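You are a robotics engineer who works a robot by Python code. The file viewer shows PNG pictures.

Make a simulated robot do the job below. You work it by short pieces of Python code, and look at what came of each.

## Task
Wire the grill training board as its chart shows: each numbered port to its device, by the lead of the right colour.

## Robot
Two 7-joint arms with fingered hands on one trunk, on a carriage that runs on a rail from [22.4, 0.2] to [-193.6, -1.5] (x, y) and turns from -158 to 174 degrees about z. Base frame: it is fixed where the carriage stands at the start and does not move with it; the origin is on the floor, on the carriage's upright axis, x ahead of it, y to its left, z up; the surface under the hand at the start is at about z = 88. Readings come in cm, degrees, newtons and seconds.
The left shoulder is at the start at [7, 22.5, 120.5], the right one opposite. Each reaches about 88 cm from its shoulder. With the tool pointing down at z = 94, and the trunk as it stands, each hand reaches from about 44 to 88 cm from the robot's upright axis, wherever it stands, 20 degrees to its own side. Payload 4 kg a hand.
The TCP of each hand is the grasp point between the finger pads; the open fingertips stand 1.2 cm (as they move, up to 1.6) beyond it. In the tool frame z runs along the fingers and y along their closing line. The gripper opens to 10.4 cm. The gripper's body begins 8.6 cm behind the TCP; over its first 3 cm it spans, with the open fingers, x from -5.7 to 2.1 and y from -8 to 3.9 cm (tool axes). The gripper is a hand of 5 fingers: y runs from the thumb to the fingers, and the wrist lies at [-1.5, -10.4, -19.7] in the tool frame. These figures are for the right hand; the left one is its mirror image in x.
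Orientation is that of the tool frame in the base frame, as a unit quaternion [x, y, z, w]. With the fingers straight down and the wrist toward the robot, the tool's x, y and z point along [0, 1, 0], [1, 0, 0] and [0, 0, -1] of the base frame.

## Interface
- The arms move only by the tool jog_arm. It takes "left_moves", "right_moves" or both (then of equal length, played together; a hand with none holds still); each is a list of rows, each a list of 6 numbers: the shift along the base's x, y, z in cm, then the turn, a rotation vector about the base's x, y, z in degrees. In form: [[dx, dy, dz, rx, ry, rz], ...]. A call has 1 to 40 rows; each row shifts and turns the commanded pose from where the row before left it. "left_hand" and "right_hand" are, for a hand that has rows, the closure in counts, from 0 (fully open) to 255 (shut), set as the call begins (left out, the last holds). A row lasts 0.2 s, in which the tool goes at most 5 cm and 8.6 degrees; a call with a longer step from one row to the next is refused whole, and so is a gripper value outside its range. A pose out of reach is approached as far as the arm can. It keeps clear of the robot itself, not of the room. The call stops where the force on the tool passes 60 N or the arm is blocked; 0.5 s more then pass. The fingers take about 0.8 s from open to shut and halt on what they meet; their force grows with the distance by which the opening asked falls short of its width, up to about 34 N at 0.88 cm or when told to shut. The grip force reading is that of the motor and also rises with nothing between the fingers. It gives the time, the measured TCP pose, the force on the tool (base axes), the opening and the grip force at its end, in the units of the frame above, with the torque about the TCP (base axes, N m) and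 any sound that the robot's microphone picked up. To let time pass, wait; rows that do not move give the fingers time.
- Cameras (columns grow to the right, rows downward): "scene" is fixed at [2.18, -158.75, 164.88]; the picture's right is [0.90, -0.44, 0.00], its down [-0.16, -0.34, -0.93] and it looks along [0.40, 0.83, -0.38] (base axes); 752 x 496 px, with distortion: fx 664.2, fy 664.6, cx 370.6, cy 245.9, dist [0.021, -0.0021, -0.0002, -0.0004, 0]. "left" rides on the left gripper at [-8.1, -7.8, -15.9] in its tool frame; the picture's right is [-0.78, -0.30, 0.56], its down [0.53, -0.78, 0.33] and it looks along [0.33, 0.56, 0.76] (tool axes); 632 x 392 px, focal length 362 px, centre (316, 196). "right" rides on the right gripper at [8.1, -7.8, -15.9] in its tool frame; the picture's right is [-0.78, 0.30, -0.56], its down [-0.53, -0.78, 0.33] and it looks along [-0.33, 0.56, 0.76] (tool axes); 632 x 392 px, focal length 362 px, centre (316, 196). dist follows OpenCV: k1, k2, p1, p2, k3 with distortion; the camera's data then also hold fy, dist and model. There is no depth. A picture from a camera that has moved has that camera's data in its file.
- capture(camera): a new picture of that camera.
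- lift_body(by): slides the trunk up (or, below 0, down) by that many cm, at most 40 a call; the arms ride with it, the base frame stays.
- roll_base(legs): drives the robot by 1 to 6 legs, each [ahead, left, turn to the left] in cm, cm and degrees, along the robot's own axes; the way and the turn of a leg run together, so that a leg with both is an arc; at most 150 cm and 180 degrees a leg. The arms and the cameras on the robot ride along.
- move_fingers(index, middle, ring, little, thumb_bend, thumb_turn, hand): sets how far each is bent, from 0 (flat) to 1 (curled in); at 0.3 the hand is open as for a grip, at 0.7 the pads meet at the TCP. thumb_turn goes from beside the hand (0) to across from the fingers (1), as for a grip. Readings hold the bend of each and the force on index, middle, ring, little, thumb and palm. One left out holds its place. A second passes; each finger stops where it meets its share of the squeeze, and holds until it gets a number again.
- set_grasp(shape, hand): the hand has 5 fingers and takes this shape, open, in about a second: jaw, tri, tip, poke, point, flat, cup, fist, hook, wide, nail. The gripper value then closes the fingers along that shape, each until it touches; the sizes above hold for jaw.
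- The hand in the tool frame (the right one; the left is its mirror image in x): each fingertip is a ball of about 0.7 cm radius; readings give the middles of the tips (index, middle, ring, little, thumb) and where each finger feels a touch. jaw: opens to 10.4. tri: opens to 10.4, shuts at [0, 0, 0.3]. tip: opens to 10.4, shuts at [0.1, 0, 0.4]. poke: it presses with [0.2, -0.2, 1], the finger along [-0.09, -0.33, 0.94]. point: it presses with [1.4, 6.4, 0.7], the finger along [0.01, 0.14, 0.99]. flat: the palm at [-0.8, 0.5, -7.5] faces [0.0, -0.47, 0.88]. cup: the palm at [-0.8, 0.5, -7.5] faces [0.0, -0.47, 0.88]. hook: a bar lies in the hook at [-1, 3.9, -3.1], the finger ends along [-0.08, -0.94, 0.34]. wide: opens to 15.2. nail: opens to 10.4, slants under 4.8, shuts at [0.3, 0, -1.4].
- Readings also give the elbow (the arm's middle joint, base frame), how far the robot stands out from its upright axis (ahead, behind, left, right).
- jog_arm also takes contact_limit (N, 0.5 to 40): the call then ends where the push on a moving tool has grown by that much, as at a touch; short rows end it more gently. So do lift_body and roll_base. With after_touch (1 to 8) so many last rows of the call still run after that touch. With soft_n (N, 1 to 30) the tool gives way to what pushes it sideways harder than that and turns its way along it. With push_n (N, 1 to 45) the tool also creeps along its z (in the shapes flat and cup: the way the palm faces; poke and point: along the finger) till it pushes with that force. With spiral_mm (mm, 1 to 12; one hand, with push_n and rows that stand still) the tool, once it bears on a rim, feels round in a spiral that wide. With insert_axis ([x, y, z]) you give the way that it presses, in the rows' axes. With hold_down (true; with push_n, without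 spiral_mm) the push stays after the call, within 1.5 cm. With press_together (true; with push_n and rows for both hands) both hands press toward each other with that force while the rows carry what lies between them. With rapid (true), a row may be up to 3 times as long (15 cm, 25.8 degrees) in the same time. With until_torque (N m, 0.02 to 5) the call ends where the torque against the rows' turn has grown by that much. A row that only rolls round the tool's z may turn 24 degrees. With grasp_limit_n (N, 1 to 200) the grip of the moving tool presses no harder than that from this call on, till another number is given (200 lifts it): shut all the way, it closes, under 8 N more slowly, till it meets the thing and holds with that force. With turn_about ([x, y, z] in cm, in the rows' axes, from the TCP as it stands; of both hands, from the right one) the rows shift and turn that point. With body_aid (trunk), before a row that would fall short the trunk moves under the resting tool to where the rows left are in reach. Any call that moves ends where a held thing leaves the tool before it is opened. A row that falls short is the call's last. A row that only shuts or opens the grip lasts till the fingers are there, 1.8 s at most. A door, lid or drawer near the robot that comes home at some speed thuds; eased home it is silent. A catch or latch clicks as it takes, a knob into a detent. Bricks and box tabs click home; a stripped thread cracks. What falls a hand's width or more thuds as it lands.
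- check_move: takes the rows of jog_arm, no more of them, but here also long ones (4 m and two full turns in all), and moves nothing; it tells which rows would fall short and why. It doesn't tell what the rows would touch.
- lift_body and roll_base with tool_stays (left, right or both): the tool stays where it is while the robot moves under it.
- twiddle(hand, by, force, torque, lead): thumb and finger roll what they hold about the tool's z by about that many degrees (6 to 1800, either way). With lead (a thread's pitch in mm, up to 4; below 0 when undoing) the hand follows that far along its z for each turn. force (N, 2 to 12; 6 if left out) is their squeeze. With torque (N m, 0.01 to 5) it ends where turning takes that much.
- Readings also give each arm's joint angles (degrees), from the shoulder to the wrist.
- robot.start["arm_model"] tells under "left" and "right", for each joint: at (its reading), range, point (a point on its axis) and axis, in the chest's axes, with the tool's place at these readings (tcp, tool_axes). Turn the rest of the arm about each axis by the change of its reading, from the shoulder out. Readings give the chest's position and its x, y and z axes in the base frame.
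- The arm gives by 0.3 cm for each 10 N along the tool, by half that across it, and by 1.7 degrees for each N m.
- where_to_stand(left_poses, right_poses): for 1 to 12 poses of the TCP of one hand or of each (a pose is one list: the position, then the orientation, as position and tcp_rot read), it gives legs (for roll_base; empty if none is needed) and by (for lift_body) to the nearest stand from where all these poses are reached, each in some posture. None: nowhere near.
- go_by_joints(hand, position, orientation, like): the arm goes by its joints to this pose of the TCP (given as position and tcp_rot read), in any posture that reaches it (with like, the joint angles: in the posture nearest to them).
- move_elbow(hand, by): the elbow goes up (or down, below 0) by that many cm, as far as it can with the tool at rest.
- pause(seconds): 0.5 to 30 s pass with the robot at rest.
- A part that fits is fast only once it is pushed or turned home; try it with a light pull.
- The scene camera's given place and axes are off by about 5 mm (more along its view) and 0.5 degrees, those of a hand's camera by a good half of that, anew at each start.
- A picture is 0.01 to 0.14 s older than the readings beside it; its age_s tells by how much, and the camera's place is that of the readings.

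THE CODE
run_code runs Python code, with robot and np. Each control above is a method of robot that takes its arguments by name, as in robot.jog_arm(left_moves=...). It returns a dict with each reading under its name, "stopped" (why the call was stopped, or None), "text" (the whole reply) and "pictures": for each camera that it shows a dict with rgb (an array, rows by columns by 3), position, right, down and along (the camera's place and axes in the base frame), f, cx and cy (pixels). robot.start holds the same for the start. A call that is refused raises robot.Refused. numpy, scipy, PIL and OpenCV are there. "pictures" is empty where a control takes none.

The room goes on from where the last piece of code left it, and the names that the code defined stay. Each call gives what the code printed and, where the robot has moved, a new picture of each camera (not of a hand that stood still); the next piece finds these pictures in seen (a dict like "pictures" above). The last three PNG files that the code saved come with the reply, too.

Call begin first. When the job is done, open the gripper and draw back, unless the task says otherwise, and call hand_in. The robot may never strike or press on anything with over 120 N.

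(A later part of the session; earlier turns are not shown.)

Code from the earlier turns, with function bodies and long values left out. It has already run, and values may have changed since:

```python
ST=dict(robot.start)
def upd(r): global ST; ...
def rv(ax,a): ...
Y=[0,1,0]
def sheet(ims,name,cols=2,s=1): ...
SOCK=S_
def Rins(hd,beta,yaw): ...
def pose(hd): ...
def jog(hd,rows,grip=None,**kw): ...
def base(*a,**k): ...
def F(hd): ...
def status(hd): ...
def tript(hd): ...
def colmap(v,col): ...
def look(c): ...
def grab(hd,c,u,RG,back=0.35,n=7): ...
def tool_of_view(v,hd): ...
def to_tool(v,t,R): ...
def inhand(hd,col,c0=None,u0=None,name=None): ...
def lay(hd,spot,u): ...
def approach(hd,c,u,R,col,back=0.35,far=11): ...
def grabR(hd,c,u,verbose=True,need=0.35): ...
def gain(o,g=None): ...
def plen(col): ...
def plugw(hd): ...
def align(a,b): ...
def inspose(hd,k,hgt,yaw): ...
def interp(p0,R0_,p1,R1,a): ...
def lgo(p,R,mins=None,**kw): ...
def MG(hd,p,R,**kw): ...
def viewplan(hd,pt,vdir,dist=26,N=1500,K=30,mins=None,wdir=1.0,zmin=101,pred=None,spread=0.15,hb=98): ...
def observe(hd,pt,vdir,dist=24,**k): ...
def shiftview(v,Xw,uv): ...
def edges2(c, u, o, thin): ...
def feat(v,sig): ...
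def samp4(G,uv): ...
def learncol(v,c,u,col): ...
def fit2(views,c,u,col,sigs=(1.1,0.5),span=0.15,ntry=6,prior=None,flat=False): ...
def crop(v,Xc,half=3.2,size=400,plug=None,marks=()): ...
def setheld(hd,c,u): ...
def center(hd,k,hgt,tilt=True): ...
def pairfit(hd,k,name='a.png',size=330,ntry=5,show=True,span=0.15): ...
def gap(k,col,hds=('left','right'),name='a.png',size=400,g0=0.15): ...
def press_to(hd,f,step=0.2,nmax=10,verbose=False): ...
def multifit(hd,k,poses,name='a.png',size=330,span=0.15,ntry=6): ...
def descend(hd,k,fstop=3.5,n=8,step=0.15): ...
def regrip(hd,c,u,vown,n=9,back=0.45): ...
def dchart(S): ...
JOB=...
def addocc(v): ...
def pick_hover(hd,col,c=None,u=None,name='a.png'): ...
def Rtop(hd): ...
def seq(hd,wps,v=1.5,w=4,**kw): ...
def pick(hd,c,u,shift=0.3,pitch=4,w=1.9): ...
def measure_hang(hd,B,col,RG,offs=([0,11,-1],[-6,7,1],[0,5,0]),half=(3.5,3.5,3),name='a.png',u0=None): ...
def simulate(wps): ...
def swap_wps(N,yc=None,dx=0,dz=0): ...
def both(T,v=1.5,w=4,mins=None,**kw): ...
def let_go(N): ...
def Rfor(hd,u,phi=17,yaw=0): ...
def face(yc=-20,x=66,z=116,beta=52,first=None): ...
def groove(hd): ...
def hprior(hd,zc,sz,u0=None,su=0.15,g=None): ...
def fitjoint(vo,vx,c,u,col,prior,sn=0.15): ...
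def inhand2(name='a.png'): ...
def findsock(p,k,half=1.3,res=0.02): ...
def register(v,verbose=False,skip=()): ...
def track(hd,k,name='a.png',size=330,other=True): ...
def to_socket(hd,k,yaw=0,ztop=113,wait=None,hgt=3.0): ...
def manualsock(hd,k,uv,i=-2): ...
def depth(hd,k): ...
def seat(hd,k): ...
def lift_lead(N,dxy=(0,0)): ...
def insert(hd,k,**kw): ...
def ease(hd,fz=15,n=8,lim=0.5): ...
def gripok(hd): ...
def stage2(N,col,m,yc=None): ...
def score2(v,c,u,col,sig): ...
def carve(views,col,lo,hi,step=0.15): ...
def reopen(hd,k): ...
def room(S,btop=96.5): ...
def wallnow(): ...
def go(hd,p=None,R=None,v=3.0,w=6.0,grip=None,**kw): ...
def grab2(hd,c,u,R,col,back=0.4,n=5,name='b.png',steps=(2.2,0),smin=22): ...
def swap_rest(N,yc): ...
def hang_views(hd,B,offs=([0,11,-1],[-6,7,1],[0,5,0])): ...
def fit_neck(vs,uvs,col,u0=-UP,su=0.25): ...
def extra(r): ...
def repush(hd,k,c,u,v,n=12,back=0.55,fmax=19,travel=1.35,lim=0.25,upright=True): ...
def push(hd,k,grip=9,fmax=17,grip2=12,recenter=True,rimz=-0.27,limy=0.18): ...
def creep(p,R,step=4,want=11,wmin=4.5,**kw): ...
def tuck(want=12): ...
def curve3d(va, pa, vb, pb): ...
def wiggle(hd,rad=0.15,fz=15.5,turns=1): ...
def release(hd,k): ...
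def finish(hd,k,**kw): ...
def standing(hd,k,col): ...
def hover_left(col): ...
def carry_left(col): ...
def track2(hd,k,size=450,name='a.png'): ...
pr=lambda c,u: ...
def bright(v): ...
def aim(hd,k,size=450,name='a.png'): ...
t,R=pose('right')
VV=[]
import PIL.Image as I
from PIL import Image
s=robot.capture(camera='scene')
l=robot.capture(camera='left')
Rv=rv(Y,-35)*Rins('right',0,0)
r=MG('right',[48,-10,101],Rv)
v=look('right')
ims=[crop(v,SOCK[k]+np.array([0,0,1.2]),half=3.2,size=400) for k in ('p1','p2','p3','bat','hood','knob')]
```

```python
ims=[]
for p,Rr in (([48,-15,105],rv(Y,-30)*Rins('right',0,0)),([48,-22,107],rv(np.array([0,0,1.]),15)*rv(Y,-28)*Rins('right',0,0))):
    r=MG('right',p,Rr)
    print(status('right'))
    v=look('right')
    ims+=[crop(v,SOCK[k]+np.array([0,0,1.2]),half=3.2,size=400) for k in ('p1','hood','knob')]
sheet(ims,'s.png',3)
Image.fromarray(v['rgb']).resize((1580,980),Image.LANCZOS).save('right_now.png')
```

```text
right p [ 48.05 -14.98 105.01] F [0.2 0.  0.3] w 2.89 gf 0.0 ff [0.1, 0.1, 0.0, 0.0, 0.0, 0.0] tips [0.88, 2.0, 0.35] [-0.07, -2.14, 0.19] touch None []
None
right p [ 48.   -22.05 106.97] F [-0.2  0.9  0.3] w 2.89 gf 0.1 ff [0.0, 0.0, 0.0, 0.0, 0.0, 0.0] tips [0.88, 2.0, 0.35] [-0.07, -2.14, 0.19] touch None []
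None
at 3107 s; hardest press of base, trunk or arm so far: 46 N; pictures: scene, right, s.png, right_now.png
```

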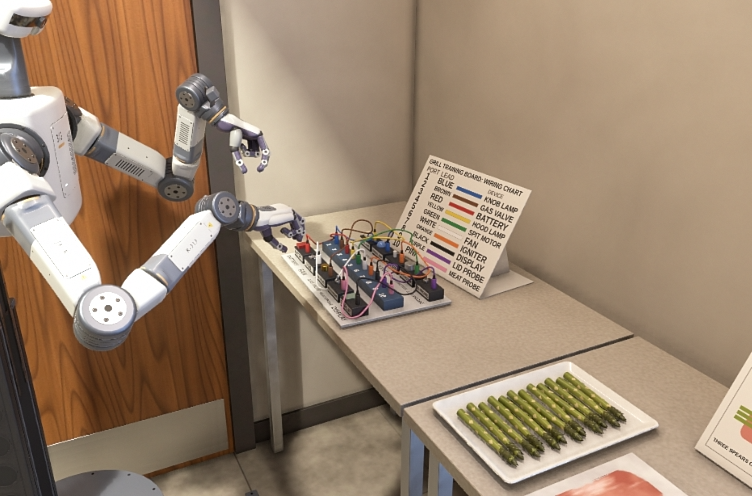

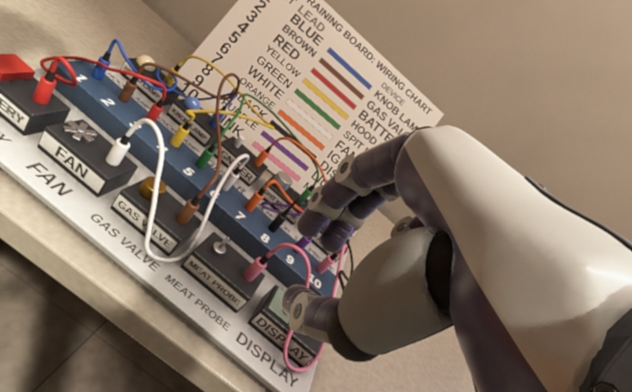

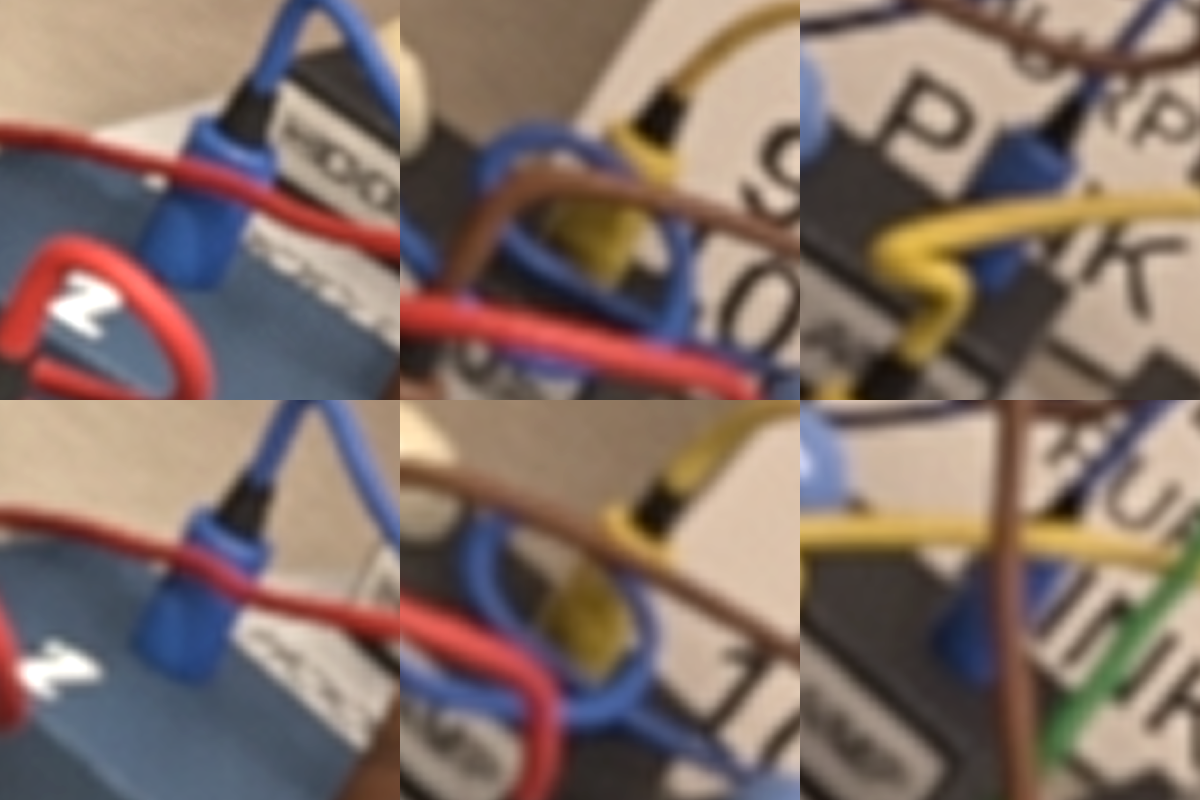

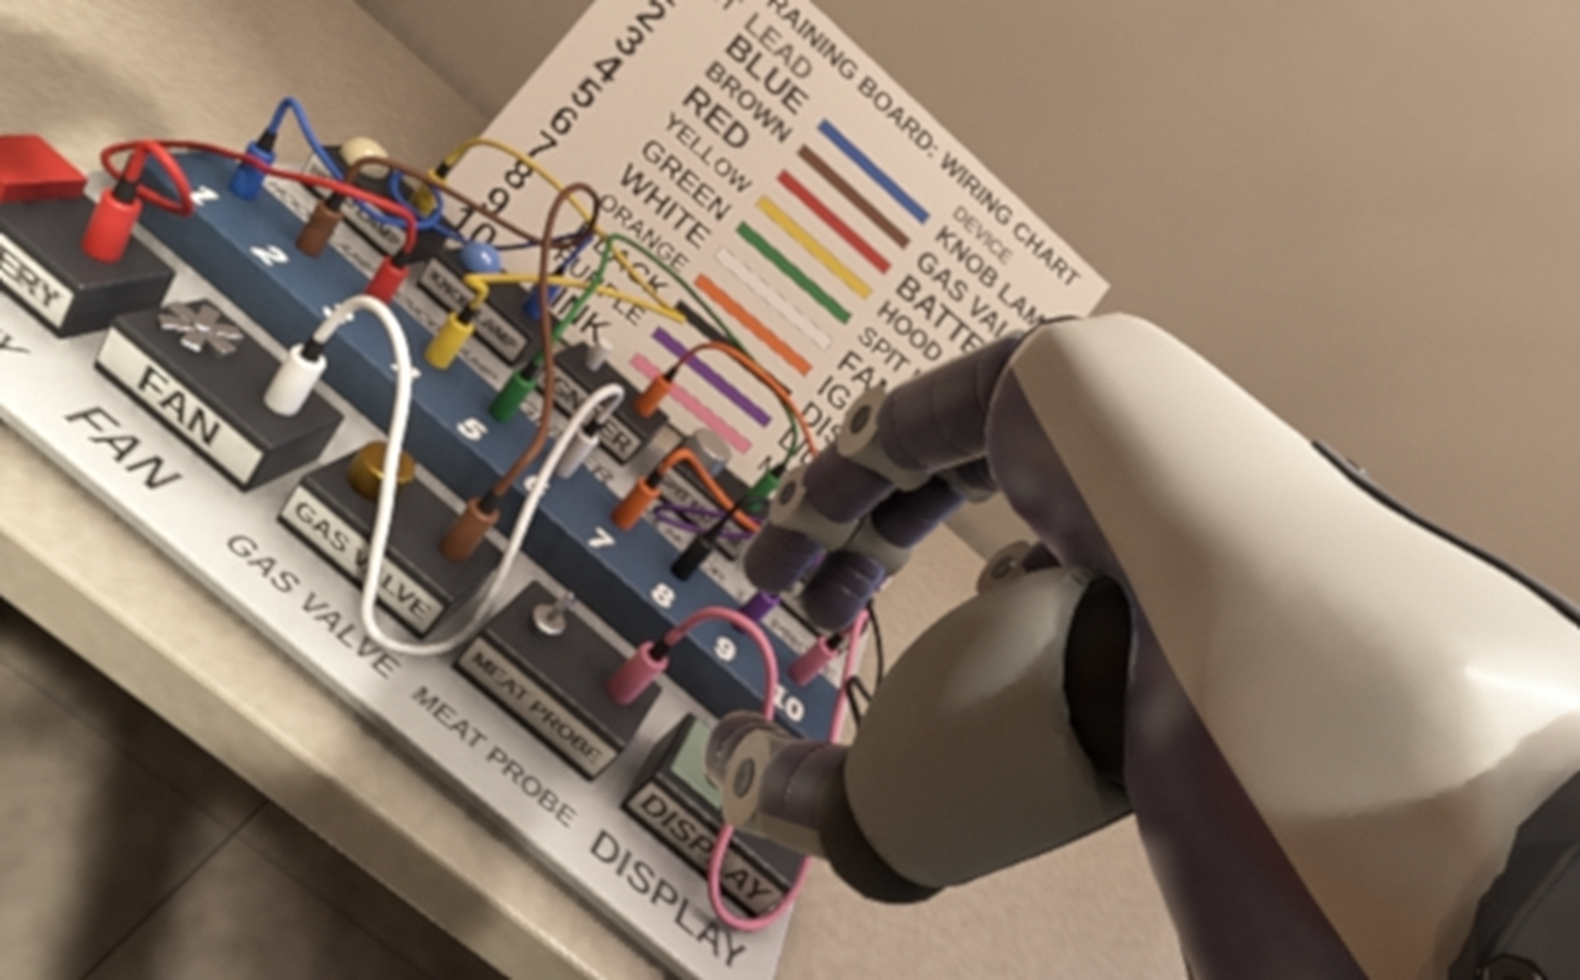

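```python
r=MG('right',[44,-34,114],Rins('right',10,0))
status('right')
for hd in ('right','left'):
    jog(hd,[[0]*6]*5,0)
    status(hd)
r=robot.pause(seconds=3)
print(r['text'][:1500])
print(wallnow())
s=robot.capture(camera='scene')
im=Image.fromarray(s['pictures']['scene']['rgb'])
im.crop((270,140,550,340)).resize((1400,1000),Image.LANCZOS).save('scene_zoom.png')
```

```text
right p [ 44.01 -34.   113.93] F [-0.5  0.1  0.2] w 2.89 gf 0.1 ff [0.0, 0.0, 0.1, 0.1, 0.0, 0.0] tips [0.88, 2.0, 0.35] [-0.07, -2.14, 0.19] touch None []
right p [ 44.01 -34.   113.93] F [-0.1  -0.16  0.17] w 10.35 gf 0.1 ff [0.0, 0.1, 0.0, 0.0, 0.0, 0.0] tips [0.86, 5.78, 0.34] [-0.02, -5.85, 0.21] touch None []
left p [ 45.68  -2.72 120.21] F [-0.09  0.04  0.  ] w 9.53 gf 0.0 ff [0.0, 0.0, 0.1, 0.0, 0.0, 0.1] tips [-0.9, 5.87, 0.26] [-0.05, -5.91, 0.05] touch None []
clock: 3119.3
left_position: [45.69, -2.69, 120.08]
left_tcp_rot: [0.699, 0.693, -0.128, 0.126]
left_contact_force: [0.5, 0.4, -0.2]
left_mean force: [-0.11, 0.02, -0.03]
left_moment: [-0.05, -0.01, -0.01]
left_grip_width: 9.53
left_grip_force: 0.1
left_shape: tri
left_bend: [0.31, 0.3, 0.95, 0.96, 0.35, 0.97]
left_finger forces: [0.0, 0.0, 0.1, 0.1, 0.0, 0.0]
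left_fingertips: [[-0.9, 5.87, 0.26], [0.8, 5.89, 0.4], [2.52, -0.74, -5.5], [3.64, -0.8, -6.22], [-0.05, -5.91, 0.05]]
left_joint angles: [49.0, 19.1, -26.1, 123.4, 30.6, -115.2, 63.9]
left_elbow: [31.47, 24.05, 112.16]
right_position: [43.88, -33.89, 113.96]
right_tcp_rot: [0.705, 0.704, 0.063, -0.062]
right_contact_force: [-0.8, 0.3, 0.1]
right_mean force: [-0.16, 0.03, -0.17]
right_moment: [-0.02, -0.01, -0.01]
right_grip_width: 10.35
right_grip_force: 0.0
right_shape: tri
right_bend: [0.3, 0.3, 0.95, 0.96, 0.3, 0.97]
right_finger forces: [0.0, 0.0, 0.0, 0.0, 0.1, 0.1]
right_fingertips: [[0.86, 5.78, 0.34], [-0.79, 5.89, 0.37], [-2.59, -0.68, -5.5], [-3.67, -0.83, -6.25], [-0.02, -5.85, 0.21]]
right_joint angles: [50.2, 42.4, -32.3, 106.0, 57.3, -85.0, 29.2]
right_elbow: [8.2, -50.02, 116.64]
trunk travel left (down, up): [-81.5, 12.5]
robot x, y, heading: [-8.68, 0.11, -13.9]
stands out: [66.5, 204.2, 39.9, 64.0]
chest position: [-8.0, 0.01, 131.96]
chest axes: [[0.9703, -0.2419, 0.0], [0.2419, 0.9703, 0.0], [0.0, 0.0, 1.0]]
hardest press of base, trunk or arm so far: 46 N
stops so far: 1
8.1
at 3119 s; hardest press of base, trunk or arm so far: 46 N; pictures: scene, right, left, scene_zoom.png
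```

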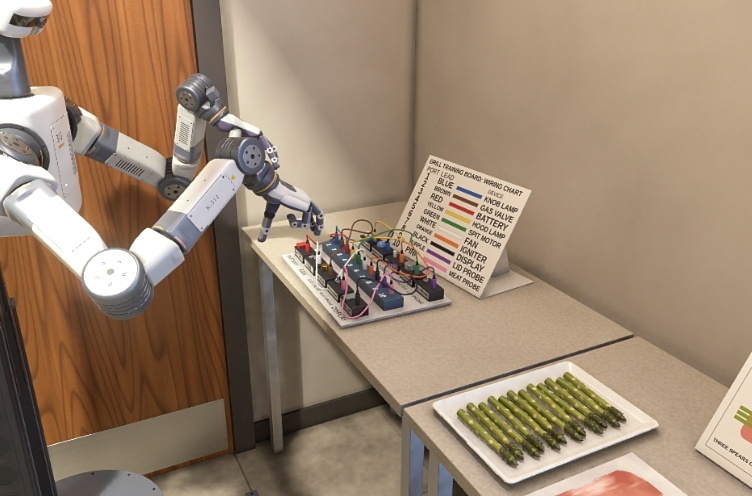

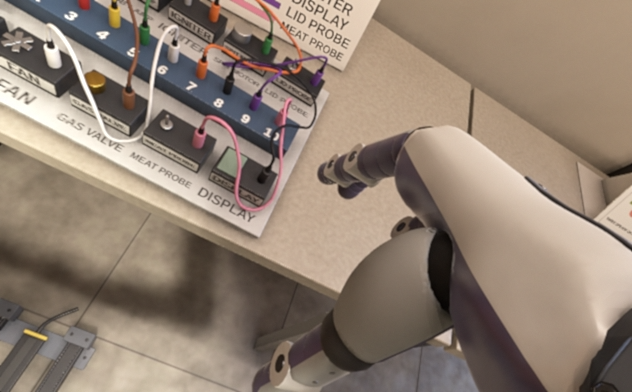

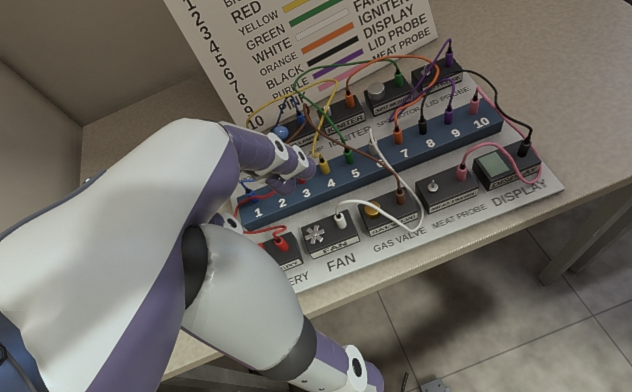

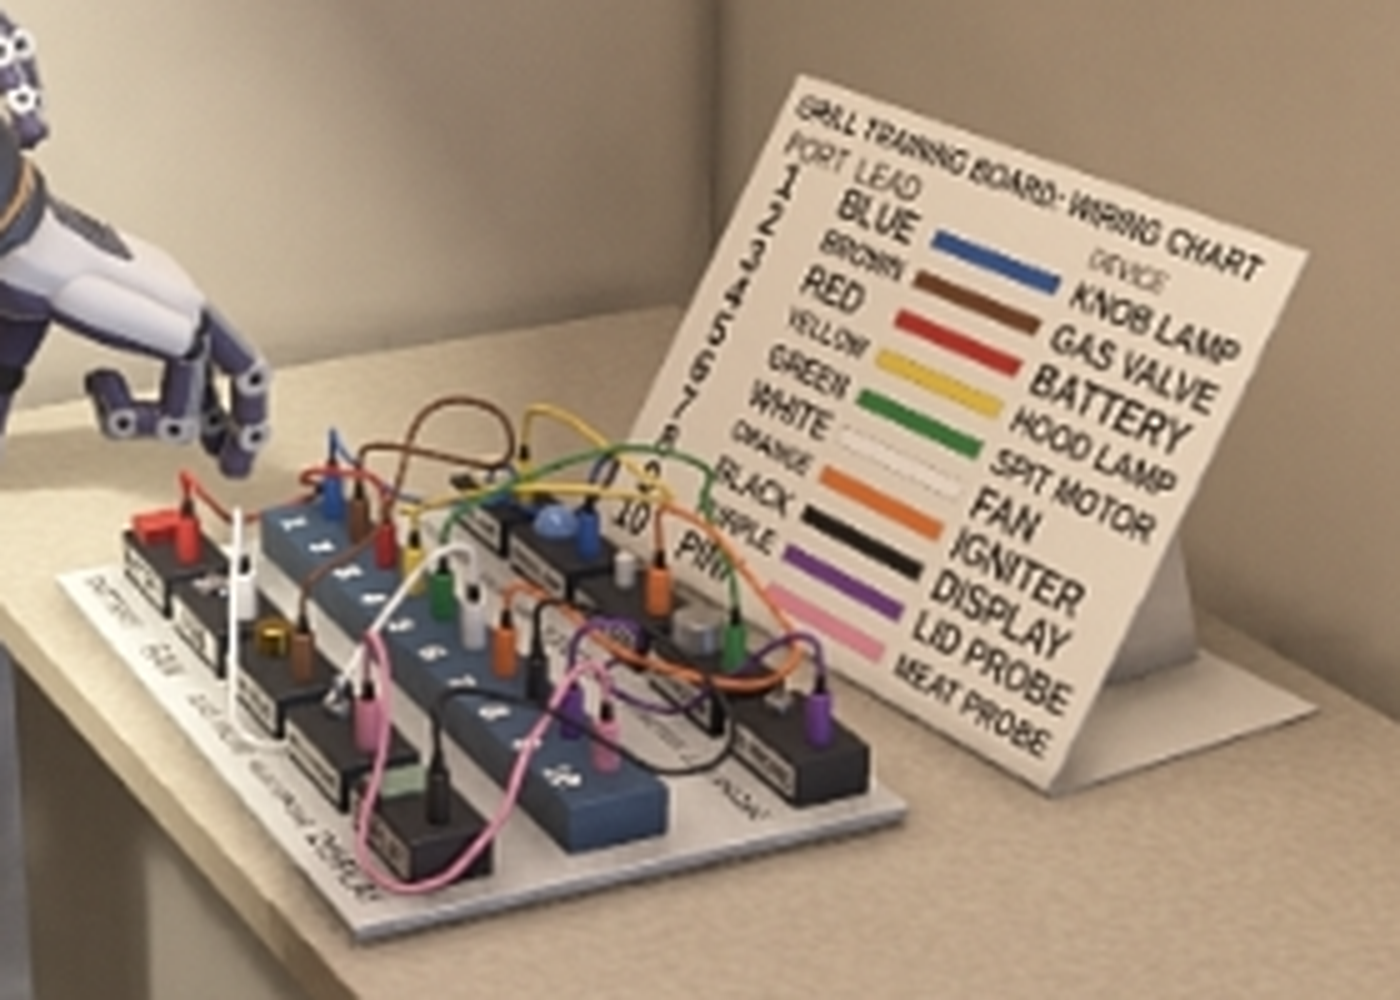

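Request:
hand_in()

```text
Handed in.
```

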